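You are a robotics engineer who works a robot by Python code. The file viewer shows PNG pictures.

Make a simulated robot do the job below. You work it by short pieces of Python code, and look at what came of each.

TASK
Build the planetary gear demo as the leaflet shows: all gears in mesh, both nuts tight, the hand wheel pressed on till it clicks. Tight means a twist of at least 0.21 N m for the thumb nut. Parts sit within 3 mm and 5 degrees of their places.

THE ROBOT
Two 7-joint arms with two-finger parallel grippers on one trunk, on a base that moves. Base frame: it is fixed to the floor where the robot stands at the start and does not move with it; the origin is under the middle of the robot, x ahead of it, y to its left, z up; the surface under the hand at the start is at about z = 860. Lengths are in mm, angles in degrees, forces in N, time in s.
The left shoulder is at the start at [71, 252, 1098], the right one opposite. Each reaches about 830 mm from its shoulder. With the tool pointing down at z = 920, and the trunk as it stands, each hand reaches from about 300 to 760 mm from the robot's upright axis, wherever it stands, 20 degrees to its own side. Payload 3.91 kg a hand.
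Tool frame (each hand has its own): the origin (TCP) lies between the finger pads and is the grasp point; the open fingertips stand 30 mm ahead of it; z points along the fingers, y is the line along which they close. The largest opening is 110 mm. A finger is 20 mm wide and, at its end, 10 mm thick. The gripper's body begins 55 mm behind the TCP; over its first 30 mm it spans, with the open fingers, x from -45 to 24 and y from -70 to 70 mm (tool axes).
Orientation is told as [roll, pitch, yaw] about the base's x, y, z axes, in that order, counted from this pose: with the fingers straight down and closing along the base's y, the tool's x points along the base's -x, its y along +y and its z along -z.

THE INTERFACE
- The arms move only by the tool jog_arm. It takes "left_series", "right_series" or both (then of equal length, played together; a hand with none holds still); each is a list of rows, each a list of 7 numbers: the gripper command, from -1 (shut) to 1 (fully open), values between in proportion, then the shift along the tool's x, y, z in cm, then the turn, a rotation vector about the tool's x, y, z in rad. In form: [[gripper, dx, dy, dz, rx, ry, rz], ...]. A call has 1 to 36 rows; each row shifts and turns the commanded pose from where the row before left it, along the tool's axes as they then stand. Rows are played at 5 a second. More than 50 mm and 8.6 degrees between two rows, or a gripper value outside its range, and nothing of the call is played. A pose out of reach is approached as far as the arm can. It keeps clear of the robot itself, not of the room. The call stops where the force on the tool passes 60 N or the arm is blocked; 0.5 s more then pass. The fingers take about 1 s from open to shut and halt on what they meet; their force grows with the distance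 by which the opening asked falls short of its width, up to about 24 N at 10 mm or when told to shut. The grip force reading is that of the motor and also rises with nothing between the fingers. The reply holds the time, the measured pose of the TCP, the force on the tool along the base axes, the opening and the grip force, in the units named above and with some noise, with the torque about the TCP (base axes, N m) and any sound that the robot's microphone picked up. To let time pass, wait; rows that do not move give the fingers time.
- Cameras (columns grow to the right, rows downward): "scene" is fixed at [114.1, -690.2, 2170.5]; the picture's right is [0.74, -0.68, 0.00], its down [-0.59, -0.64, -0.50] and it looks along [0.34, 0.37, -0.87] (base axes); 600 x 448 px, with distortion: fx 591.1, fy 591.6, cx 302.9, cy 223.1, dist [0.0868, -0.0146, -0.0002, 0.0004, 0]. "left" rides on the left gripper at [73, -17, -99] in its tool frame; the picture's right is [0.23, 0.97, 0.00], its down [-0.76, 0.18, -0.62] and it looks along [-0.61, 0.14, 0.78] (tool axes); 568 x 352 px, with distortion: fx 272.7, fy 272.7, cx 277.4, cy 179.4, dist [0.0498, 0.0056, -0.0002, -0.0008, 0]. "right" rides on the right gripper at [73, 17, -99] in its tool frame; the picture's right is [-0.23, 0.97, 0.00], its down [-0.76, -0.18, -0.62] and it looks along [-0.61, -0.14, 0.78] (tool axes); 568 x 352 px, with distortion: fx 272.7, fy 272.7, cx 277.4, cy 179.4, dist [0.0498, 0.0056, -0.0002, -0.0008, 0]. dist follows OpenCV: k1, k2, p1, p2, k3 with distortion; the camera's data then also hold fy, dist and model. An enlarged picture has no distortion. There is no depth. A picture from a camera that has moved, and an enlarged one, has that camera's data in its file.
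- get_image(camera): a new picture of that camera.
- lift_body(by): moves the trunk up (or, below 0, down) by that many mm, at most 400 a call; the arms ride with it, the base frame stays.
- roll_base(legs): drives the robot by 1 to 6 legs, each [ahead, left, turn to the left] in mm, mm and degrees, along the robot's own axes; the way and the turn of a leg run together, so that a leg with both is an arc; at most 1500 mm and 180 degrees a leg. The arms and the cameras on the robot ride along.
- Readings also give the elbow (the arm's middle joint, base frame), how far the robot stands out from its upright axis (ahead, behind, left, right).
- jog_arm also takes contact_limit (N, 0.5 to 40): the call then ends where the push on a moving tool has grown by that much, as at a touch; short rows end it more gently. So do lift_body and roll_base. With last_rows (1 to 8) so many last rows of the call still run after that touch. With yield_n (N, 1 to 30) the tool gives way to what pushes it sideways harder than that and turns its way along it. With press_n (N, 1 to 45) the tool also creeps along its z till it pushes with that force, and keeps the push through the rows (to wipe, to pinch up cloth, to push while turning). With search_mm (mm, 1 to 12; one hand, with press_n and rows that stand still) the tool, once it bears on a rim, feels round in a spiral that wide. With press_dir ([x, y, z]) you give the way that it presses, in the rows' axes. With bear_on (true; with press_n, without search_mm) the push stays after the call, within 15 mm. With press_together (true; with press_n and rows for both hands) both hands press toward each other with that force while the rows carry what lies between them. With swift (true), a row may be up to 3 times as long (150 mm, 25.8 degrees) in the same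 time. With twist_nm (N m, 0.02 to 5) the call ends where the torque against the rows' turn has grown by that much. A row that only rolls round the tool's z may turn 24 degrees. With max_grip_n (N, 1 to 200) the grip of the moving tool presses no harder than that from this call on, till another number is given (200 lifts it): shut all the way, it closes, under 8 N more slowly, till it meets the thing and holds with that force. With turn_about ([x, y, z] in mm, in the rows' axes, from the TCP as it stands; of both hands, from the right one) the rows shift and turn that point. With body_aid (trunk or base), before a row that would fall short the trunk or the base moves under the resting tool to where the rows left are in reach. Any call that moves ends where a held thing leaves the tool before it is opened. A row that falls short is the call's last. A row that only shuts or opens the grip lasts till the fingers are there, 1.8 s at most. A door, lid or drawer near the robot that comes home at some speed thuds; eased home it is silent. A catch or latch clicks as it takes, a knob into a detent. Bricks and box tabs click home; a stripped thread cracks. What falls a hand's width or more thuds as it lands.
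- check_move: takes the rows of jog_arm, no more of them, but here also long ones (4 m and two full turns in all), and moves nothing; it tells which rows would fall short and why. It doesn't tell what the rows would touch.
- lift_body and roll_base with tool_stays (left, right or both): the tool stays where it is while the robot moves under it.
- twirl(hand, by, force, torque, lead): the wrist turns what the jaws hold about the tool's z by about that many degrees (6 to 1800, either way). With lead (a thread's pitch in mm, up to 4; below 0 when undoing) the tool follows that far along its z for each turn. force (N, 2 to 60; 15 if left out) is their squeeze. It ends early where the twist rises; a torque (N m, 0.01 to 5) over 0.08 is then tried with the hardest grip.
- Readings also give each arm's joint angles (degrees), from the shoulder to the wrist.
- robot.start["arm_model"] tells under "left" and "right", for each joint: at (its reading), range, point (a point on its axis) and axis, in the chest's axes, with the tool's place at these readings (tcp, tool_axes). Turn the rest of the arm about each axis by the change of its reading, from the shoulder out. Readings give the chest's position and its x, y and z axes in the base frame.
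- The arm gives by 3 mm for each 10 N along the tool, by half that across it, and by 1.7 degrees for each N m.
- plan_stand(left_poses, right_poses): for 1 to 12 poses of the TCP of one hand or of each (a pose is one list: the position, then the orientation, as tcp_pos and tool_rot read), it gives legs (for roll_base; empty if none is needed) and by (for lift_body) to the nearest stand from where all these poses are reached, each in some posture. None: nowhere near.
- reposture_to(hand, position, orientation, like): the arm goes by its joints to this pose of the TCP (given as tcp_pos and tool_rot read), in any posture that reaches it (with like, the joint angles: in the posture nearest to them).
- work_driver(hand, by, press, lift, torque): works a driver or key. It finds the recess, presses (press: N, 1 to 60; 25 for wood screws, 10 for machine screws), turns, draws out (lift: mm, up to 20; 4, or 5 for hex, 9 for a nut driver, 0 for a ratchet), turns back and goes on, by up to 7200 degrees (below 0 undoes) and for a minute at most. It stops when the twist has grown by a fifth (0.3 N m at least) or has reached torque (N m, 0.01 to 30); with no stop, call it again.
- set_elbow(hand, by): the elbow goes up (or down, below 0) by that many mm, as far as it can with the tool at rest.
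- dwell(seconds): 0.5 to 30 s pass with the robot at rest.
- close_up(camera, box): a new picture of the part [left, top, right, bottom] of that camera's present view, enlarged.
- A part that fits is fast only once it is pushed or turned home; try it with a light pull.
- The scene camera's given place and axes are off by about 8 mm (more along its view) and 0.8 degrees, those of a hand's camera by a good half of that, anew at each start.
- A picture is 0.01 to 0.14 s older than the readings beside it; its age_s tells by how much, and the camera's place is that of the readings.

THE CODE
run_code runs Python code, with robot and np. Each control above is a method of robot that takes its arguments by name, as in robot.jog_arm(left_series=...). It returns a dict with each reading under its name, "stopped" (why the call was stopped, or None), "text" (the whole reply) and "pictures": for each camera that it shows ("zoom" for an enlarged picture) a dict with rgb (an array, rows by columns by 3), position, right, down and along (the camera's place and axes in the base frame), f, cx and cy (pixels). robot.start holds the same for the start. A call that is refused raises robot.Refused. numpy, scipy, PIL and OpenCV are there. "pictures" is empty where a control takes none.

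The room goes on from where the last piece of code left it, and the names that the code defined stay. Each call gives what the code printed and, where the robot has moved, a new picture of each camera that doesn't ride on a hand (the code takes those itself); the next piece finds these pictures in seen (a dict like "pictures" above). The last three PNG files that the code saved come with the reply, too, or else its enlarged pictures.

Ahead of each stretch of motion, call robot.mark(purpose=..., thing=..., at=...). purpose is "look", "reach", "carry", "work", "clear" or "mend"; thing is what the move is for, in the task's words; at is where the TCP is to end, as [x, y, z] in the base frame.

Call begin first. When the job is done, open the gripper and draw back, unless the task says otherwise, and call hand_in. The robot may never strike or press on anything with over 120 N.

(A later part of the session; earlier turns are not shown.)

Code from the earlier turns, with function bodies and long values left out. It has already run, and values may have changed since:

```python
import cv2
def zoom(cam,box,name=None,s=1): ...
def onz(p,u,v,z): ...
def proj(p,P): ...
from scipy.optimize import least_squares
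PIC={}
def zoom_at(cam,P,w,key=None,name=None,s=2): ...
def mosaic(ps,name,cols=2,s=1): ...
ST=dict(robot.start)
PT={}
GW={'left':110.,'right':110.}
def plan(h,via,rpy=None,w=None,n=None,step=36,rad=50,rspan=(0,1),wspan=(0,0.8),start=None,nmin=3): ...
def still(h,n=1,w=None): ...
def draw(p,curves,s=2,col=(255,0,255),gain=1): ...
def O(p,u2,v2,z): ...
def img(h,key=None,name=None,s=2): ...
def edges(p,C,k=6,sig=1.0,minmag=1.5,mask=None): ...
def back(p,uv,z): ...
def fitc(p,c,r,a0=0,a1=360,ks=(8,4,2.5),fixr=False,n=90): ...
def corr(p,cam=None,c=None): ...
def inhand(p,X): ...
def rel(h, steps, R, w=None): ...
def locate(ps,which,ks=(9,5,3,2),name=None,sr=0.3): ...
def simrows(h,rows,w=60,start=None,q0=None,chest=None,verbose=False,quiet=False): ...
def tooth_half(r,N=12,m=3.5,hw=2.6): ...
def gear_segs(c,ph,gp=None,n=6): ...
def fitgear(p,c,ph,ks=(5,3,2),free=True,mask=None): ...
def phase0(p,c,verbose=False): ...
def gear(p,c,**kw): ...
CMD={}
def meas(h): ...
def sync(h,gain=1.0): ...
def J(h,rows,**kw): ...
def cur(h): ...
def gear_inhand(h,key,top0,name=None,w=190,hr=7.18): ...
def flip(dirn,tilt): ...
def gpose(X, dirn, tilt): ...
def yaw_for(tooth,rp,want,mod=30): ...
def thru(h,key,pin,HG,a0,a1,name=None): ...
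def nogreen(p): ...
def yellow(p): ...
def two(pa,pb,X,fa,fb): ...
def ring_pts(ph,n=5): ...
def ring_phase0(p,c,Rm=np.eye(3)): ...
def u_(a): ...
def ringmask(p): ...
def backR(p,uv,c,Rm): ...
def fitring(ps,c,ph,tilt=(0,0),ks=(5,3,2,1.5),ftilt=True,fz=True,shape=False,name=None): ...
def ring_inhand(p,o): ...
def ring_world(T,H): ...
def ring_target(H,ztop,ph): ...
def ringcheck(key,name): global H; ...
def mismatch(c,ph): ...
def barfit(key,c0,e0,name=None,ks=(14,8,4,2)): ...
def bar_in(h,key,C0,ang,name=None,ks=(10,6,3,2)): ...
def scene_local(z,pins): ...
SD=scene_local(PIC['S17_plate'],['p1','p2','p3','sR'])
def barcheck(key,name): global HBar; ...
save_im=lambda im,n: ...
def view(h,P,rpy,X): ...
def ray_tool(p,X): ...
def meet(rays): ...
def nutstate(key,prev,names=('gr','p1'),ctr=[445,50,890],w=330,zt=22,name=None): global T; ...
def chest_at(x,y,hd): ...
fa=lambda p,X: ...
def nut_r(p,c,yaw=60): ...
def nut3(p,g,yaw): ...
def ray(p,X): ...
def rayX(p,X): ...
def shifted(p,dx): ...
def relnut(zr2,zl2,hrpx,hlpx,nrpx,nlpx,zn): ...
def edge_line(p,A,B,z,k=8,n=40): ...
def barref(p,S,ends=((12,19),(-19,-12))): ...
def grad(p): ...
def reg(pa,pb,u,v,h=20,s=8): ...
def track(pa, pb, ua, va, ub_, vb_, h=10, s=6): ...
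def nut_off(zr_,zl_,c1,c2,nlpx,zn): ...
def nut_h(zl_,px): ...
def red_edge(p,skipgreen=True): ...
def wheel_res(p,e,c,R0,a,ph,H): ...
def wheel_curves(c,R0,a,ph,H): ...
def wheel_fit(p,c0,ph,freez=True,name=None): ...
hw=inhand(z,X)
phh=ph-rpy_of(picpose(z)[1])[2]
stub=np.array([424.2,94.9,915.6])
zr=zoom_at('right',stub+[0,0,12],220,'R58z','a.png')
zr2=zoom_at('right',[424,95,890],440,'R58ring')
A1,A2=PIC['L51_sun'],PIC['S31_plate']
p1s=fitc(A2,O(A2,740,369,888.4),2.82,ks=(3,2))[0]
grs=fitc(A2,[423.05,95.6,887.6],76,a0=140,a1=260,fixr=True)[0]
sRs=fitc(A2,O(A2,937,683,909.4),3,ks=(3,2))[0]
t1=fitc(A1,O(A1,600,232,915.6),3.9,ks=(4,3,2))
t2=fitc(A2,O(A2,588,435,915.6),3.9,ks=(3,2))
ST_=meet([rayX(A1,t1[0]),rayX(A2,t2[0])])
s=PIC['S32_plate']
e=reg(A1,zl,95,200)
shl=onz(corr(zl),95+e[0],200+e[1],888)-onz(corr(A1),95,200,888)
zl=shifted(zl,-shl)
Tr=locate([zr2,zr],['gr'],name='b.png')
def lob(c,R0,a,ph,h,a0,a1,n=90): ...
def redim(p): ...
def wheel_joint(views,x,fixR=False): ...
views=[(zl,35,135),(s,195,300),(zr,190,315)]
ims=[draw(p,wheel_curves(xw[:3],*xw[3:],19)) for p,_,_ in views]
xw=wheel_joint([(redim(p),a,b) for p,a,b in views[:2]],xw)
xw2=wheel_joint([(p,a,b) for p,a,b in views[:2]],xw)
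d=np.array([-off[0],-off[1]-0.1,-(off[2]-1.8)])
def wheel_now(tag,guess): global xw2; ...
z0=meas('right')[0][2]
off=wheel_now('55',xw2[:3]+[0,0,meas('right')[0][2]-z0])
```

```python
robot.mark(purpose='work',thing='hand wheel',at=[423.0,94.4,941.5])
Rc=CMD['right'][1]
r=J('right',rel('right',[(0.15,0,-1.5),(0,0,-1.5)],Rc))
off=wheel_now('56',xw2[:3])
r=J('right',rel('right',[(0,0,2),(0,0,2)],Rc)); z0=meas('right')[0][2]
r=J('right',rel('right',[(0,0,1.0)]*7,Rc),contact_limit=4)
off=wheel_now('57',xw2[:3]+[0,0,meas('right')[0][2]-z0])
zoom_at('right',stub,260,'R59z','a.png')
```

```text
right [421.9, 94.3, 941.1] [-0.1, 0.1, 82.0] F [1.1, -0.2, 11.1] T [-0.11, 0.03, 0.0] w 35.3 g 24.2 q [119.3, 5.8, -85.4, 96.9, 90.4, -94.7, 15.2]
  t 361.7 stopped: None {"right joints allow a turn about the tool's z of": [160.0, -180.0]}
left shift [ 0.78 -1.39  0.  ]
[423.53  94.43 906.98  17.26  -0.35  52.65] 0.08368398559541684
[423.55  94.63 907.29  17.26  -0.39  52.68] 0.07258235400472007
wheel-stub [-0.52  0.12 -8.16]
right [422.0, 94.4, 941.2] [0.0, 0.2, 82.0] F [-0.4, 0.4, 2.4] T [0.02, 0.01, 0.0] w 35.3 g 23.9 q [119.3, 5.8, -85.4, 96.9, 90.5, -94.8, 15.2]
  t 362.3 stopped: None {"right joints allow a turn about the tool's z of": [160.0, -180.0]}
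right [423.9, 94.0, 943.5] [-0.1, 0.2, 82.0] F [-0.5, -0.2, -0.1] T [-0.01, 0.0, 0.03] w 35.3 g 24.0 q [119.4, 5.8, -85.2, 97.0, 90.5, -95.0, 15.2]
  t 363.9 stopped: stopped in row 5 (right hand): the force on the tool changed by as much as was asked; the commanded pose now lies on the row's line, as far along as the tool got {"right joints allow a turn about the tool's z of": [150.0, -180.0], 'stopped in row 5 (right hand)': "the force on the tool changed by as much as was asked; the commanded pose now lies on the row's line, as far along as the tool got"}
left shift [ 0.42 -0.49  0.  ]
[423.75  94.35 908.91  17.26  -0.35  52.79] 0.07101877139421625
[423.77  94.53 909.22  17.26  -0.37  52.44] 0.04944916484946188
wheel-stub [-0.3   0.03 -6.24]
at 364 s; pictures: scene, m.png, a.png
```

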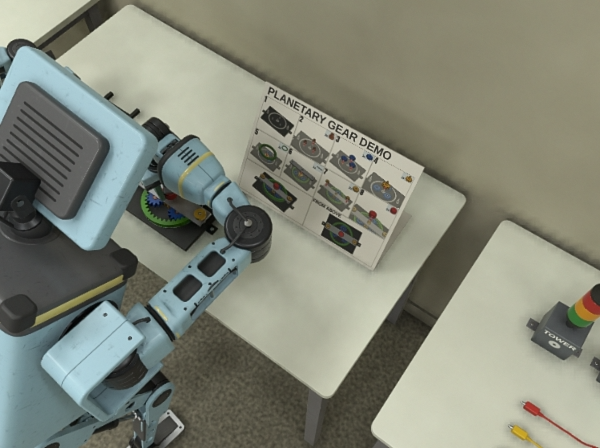

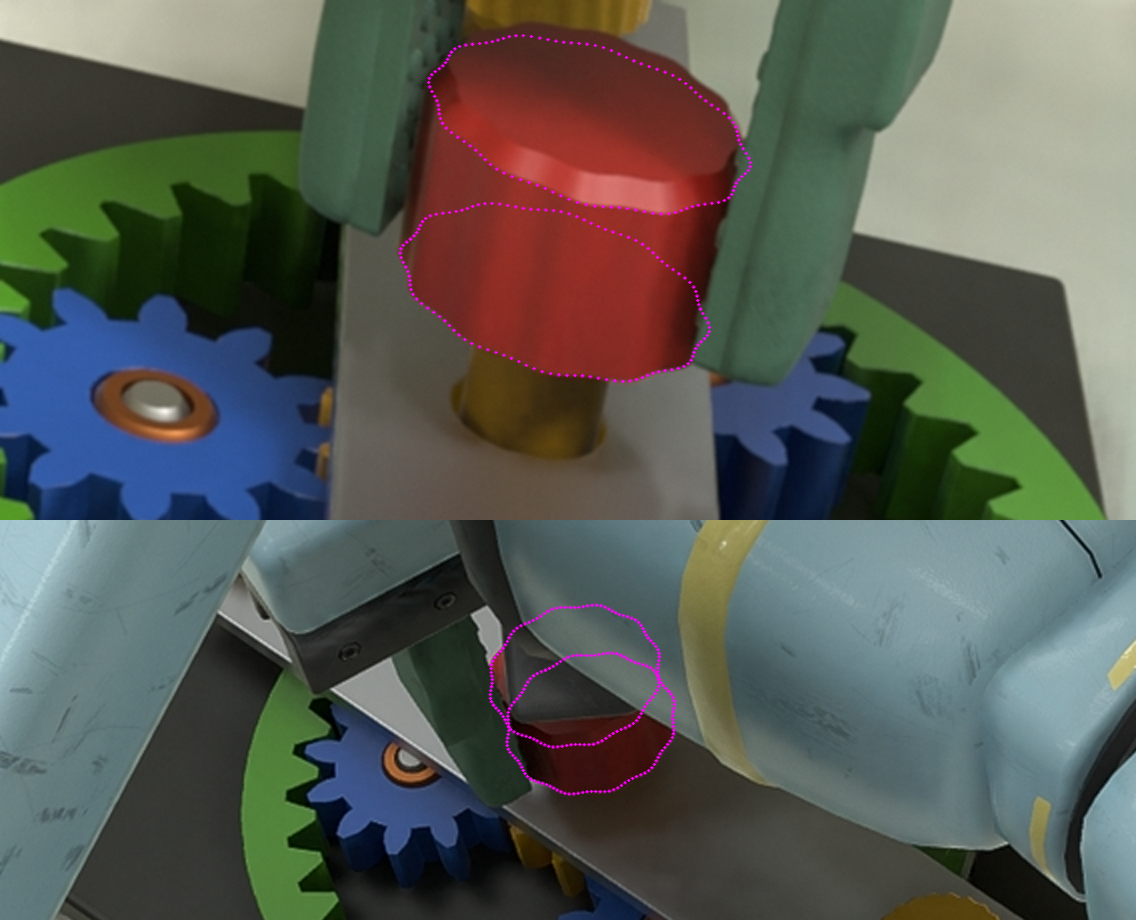

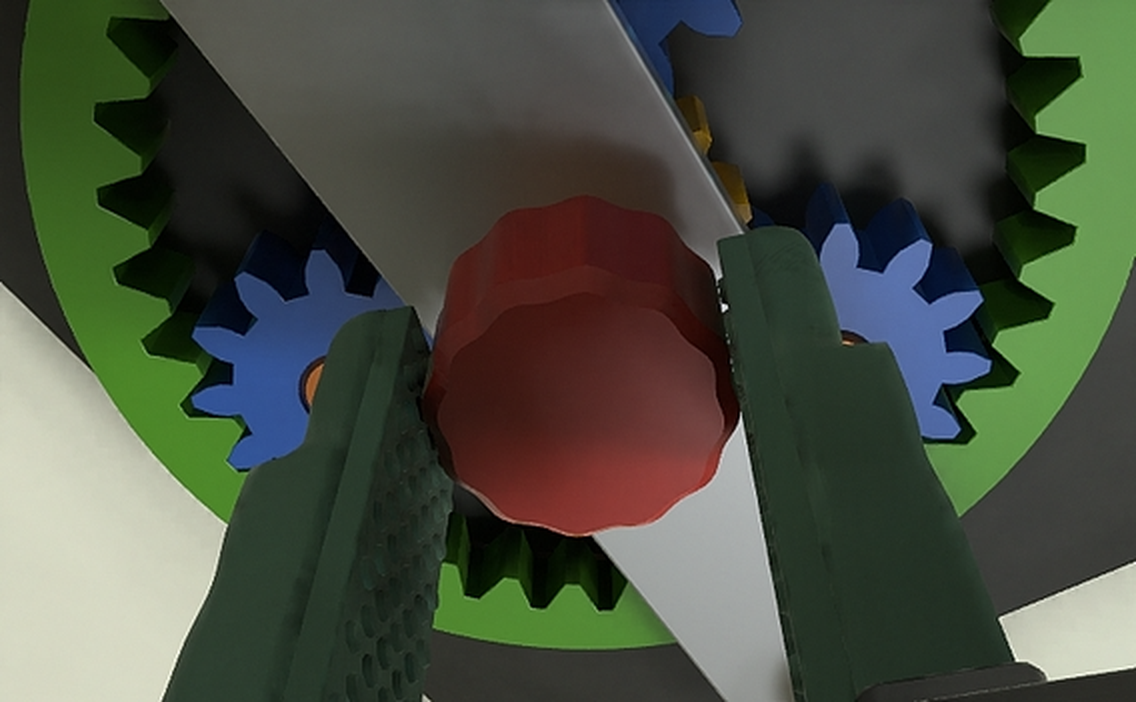

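```python
def crop(p,X,h=60,s=4):
    u,v=proj(corr(p),X)[0].round().astype(int); im=p['rgb'][max(v-h,0):v+h,max(u-h,0):u+h]; return cv2.resize(im,(2*h*s,2*h*s),interpolation=cv2.INTER_CUBIC)
a=[crop(PIC[k],[404,88,884],45) for k in ('S31_plate','S56_plate','S57_plate')]
b=[crop(PIC[k],[446,104,886],45) for k in ('L51_sun','L56_sun','L57_sun')]
c=[crop(PIC[k],PT['p1'],45) for k in ('L51_sun','L56_sun','L57_sun')]
save_im(np.vstack([np.hstack(a),np.hstack(b),np.hstack(c)]),'m.png')
```

```text
at 364 s; pictures: m.png
```

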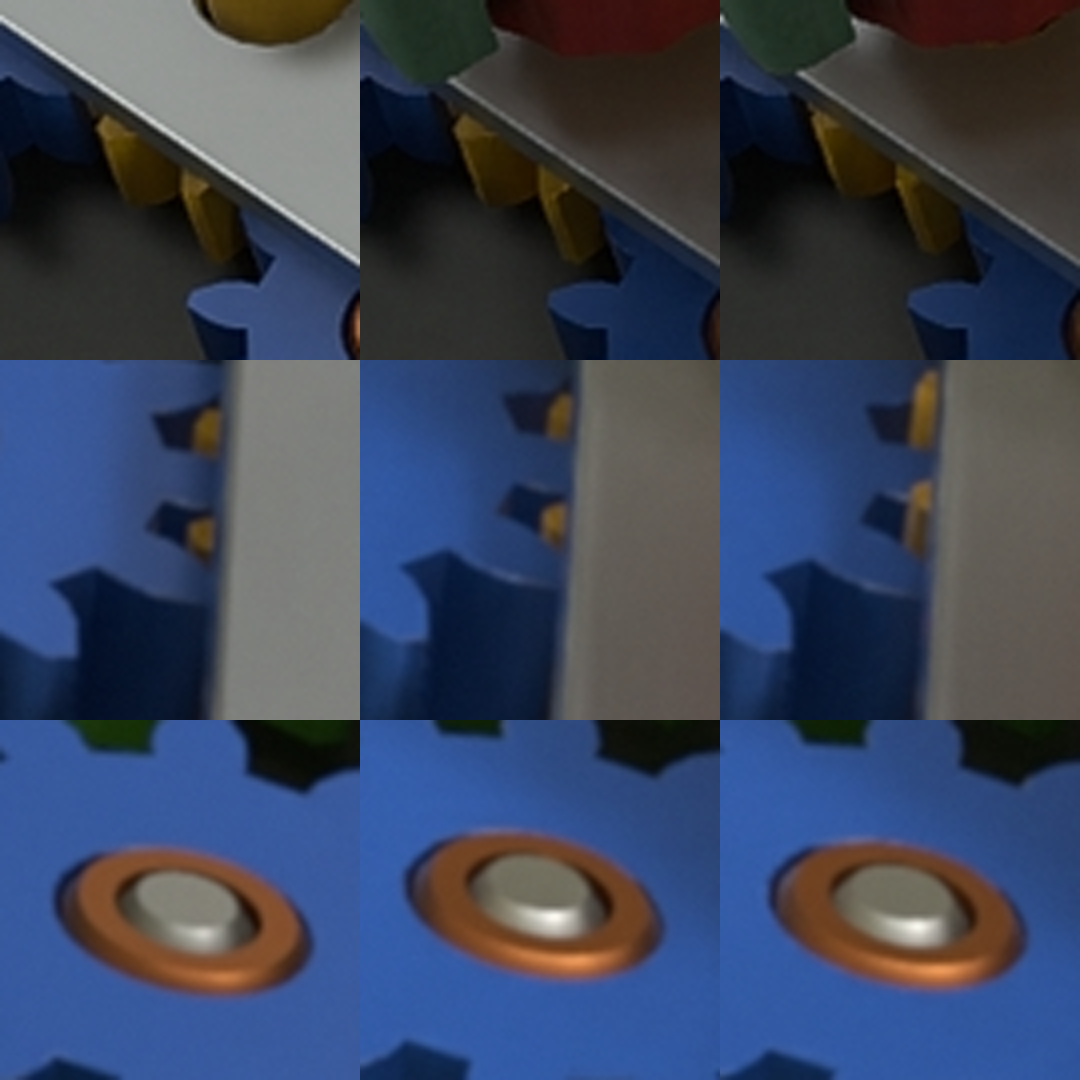

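```python
r=J('right',rel('right',[(0,0,-1.3),(0,0,-1.2)],CMD['right'][1]))
robot.mark(purpose='clear',thing='hand wheel',at=[410,-190,1030])
GW['right']=54; P0=cur('right')[0]
rows=still('right',2)+plan('right',[[P0[0],P0[1]-3,1015],[410,-190,1030]],[0,0,65],rspan=(0.25,1),start=cur('right'),rad=45)
r=J('right',rows)
zl=zoom_at('left',[415,140,900],200,'L60_plate','l.png'); s=zoom_at('scene',[424.2,94.9,910],100,'S60_plate','s.png')
off=wheel_now('61',xw2[:3]-[0,0,2])
```

```text
right [423.4, 94.2, 942.1] [-0.1, 0.3, 82.0] F [0.7, -0.9, 0.1] T [0.01, -0.03, 0.01] w 35.3 g 23.6 q [119.2, 5.6, -85.4, 96.8, 90.3, -95.0, 15.2]
  t 364.6 stopped: None {"right joints allow a turn about the tool's z of": [150.0, -180.0]}
right [408.8, -191.5, 1029.6] [0.1, -0.1, 65.2] F [0.9, 1.1, 1.1] T [0.0, -0.02, 0.02] w 54.3 g 0.1 q [127.3, 56.0, -76.0, 128.2, 106.5, -103.0, 15.5]
  t 368.4 stopped: None {"right joints allow a turn about the tool's z of": [160.0, -190.0]}
left shift [ 0.37 -0.52  0.  ]
[423.87  94.88 906.95  17.25  -0.34  52.39] 0.13880326196332554
[423.86  95.06 907.31  17.25  -0.37  52.57] 0.048910461627749646
wheel-stub [-0.22  0.55 -8.15]
at 368 s; pictures: scene, l.png, s.png, m.png
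```

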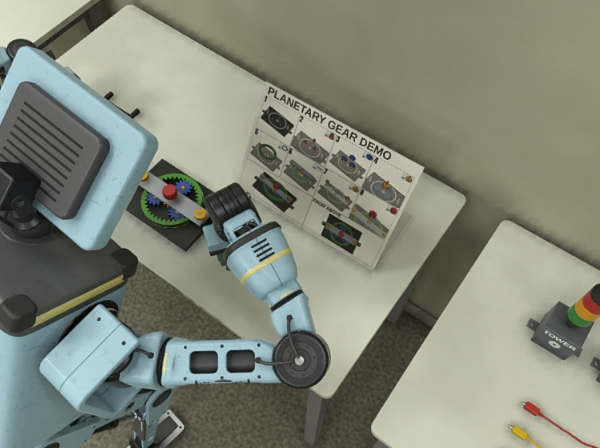

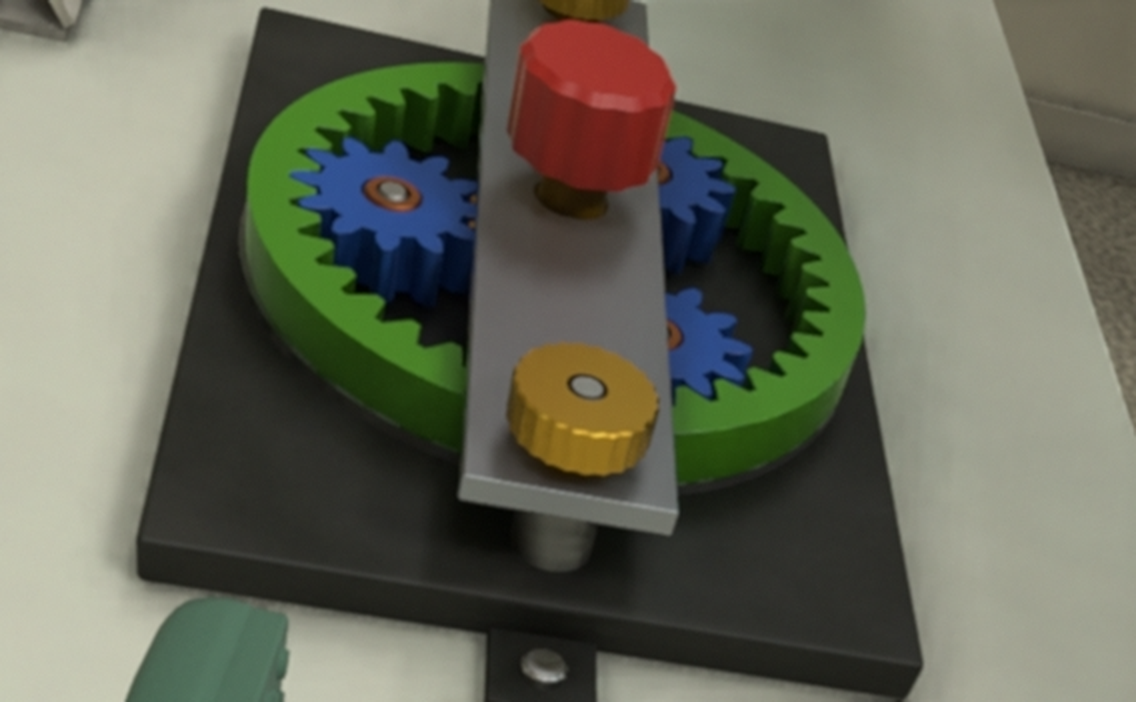

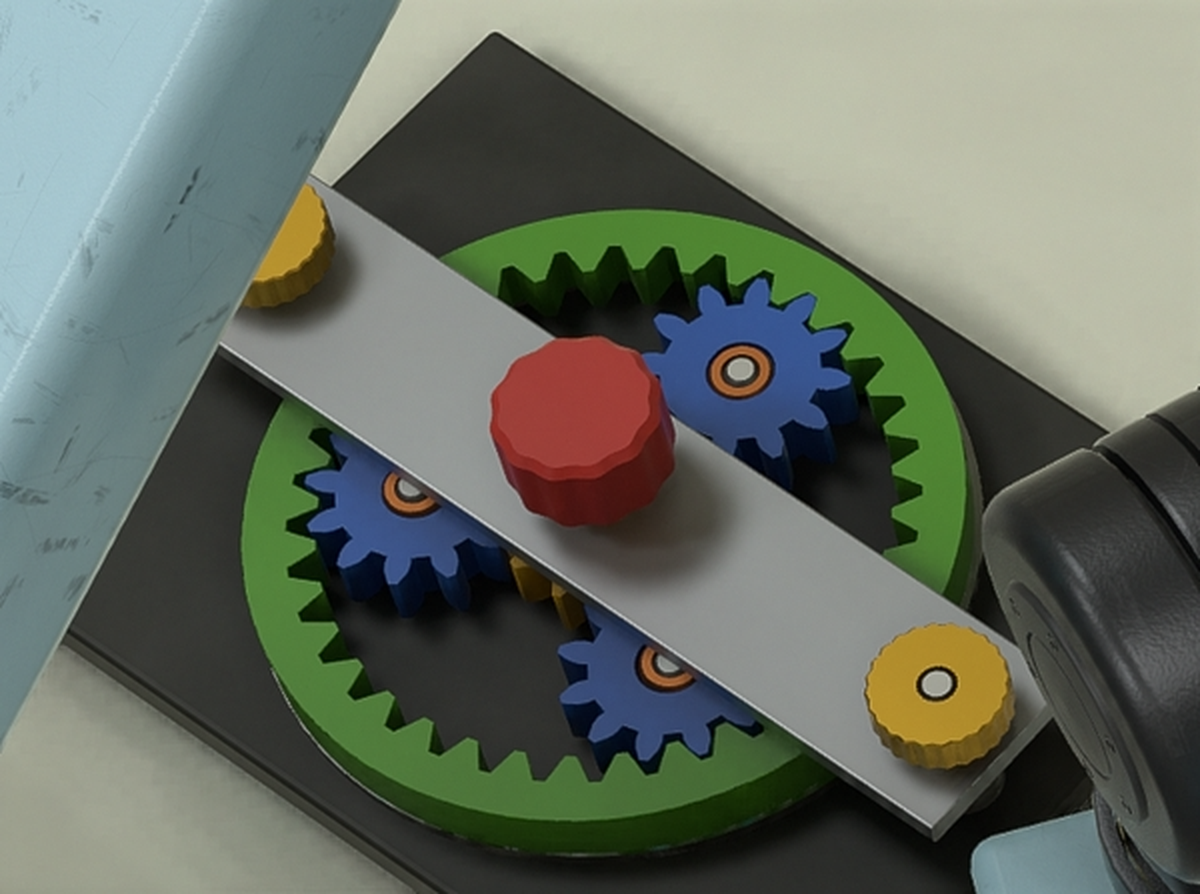

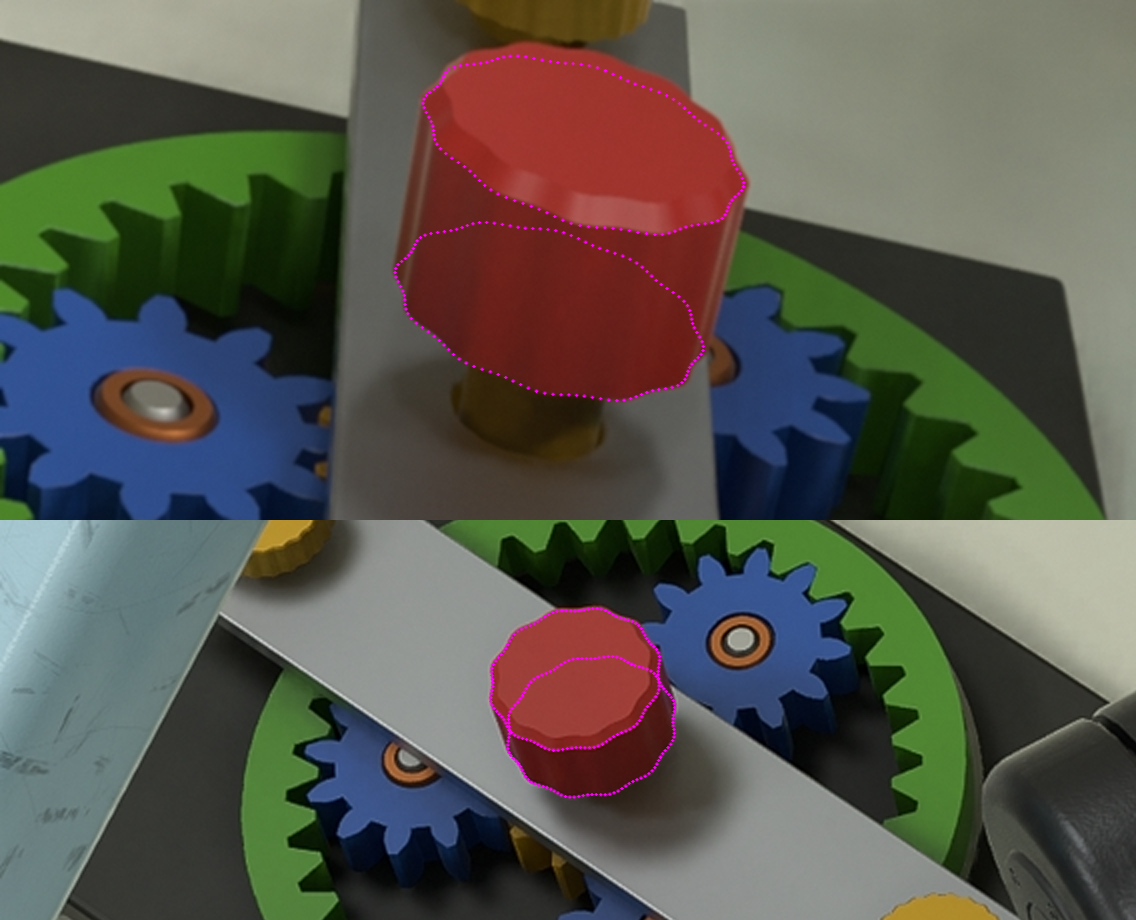

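```python
s=img('scene','Sfinal'); mosaic([robot.start['pictures']['scene'],s],'m.png')
zoom('scene',[225,150,325,225],'b.png',2)
print(ST['left_width'],ST['right_width'],ST['left_tcp_pos'],ST['right_tcp_pos'])
```

```text
55.7 54.3 [385.1, 387.8, 991.4] [408.8, -191.5, 1029.6]
at 368 s; pictures: m.png, b.png
```

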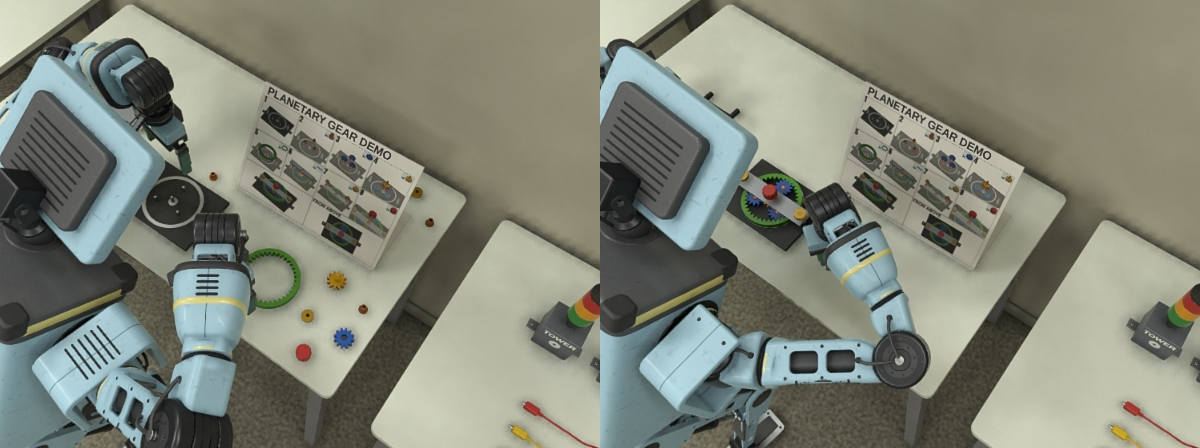

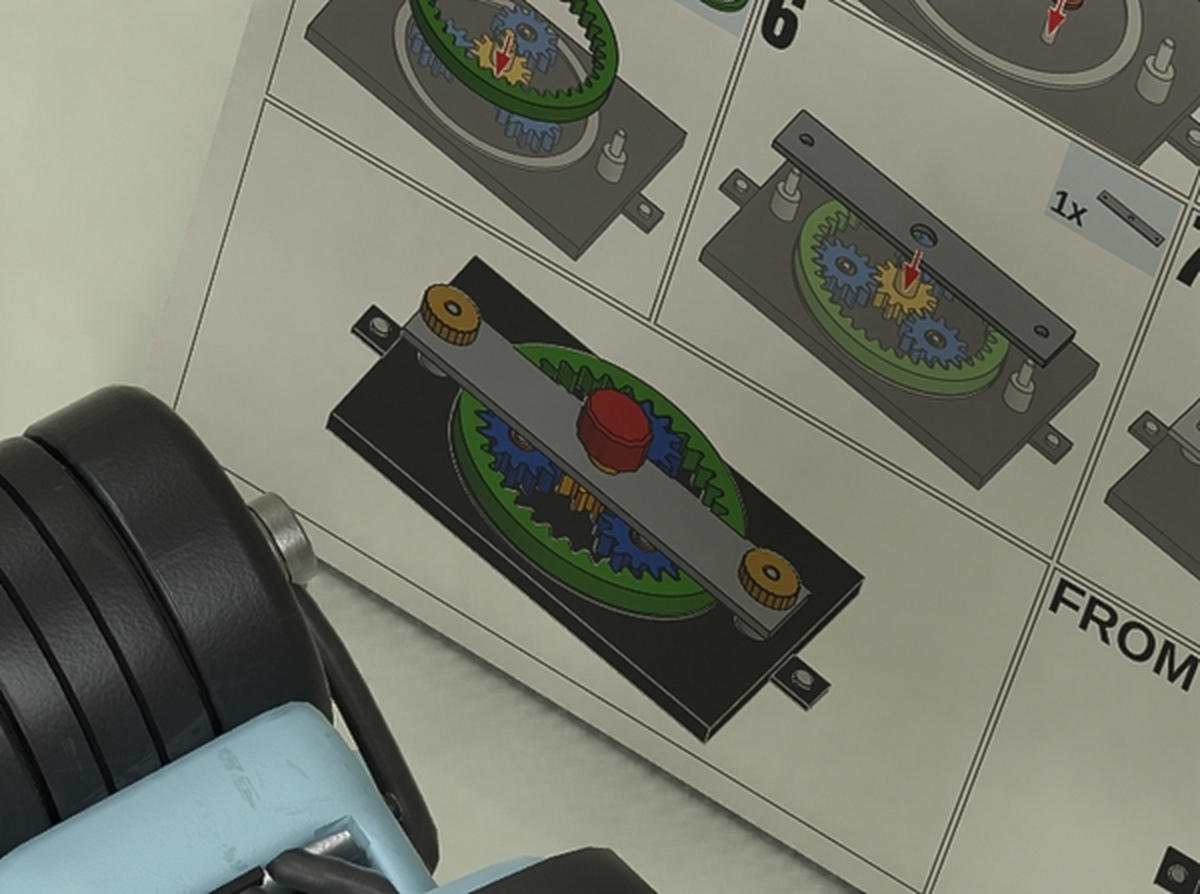

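Request:
hand_in()

```text
Handed in.
```

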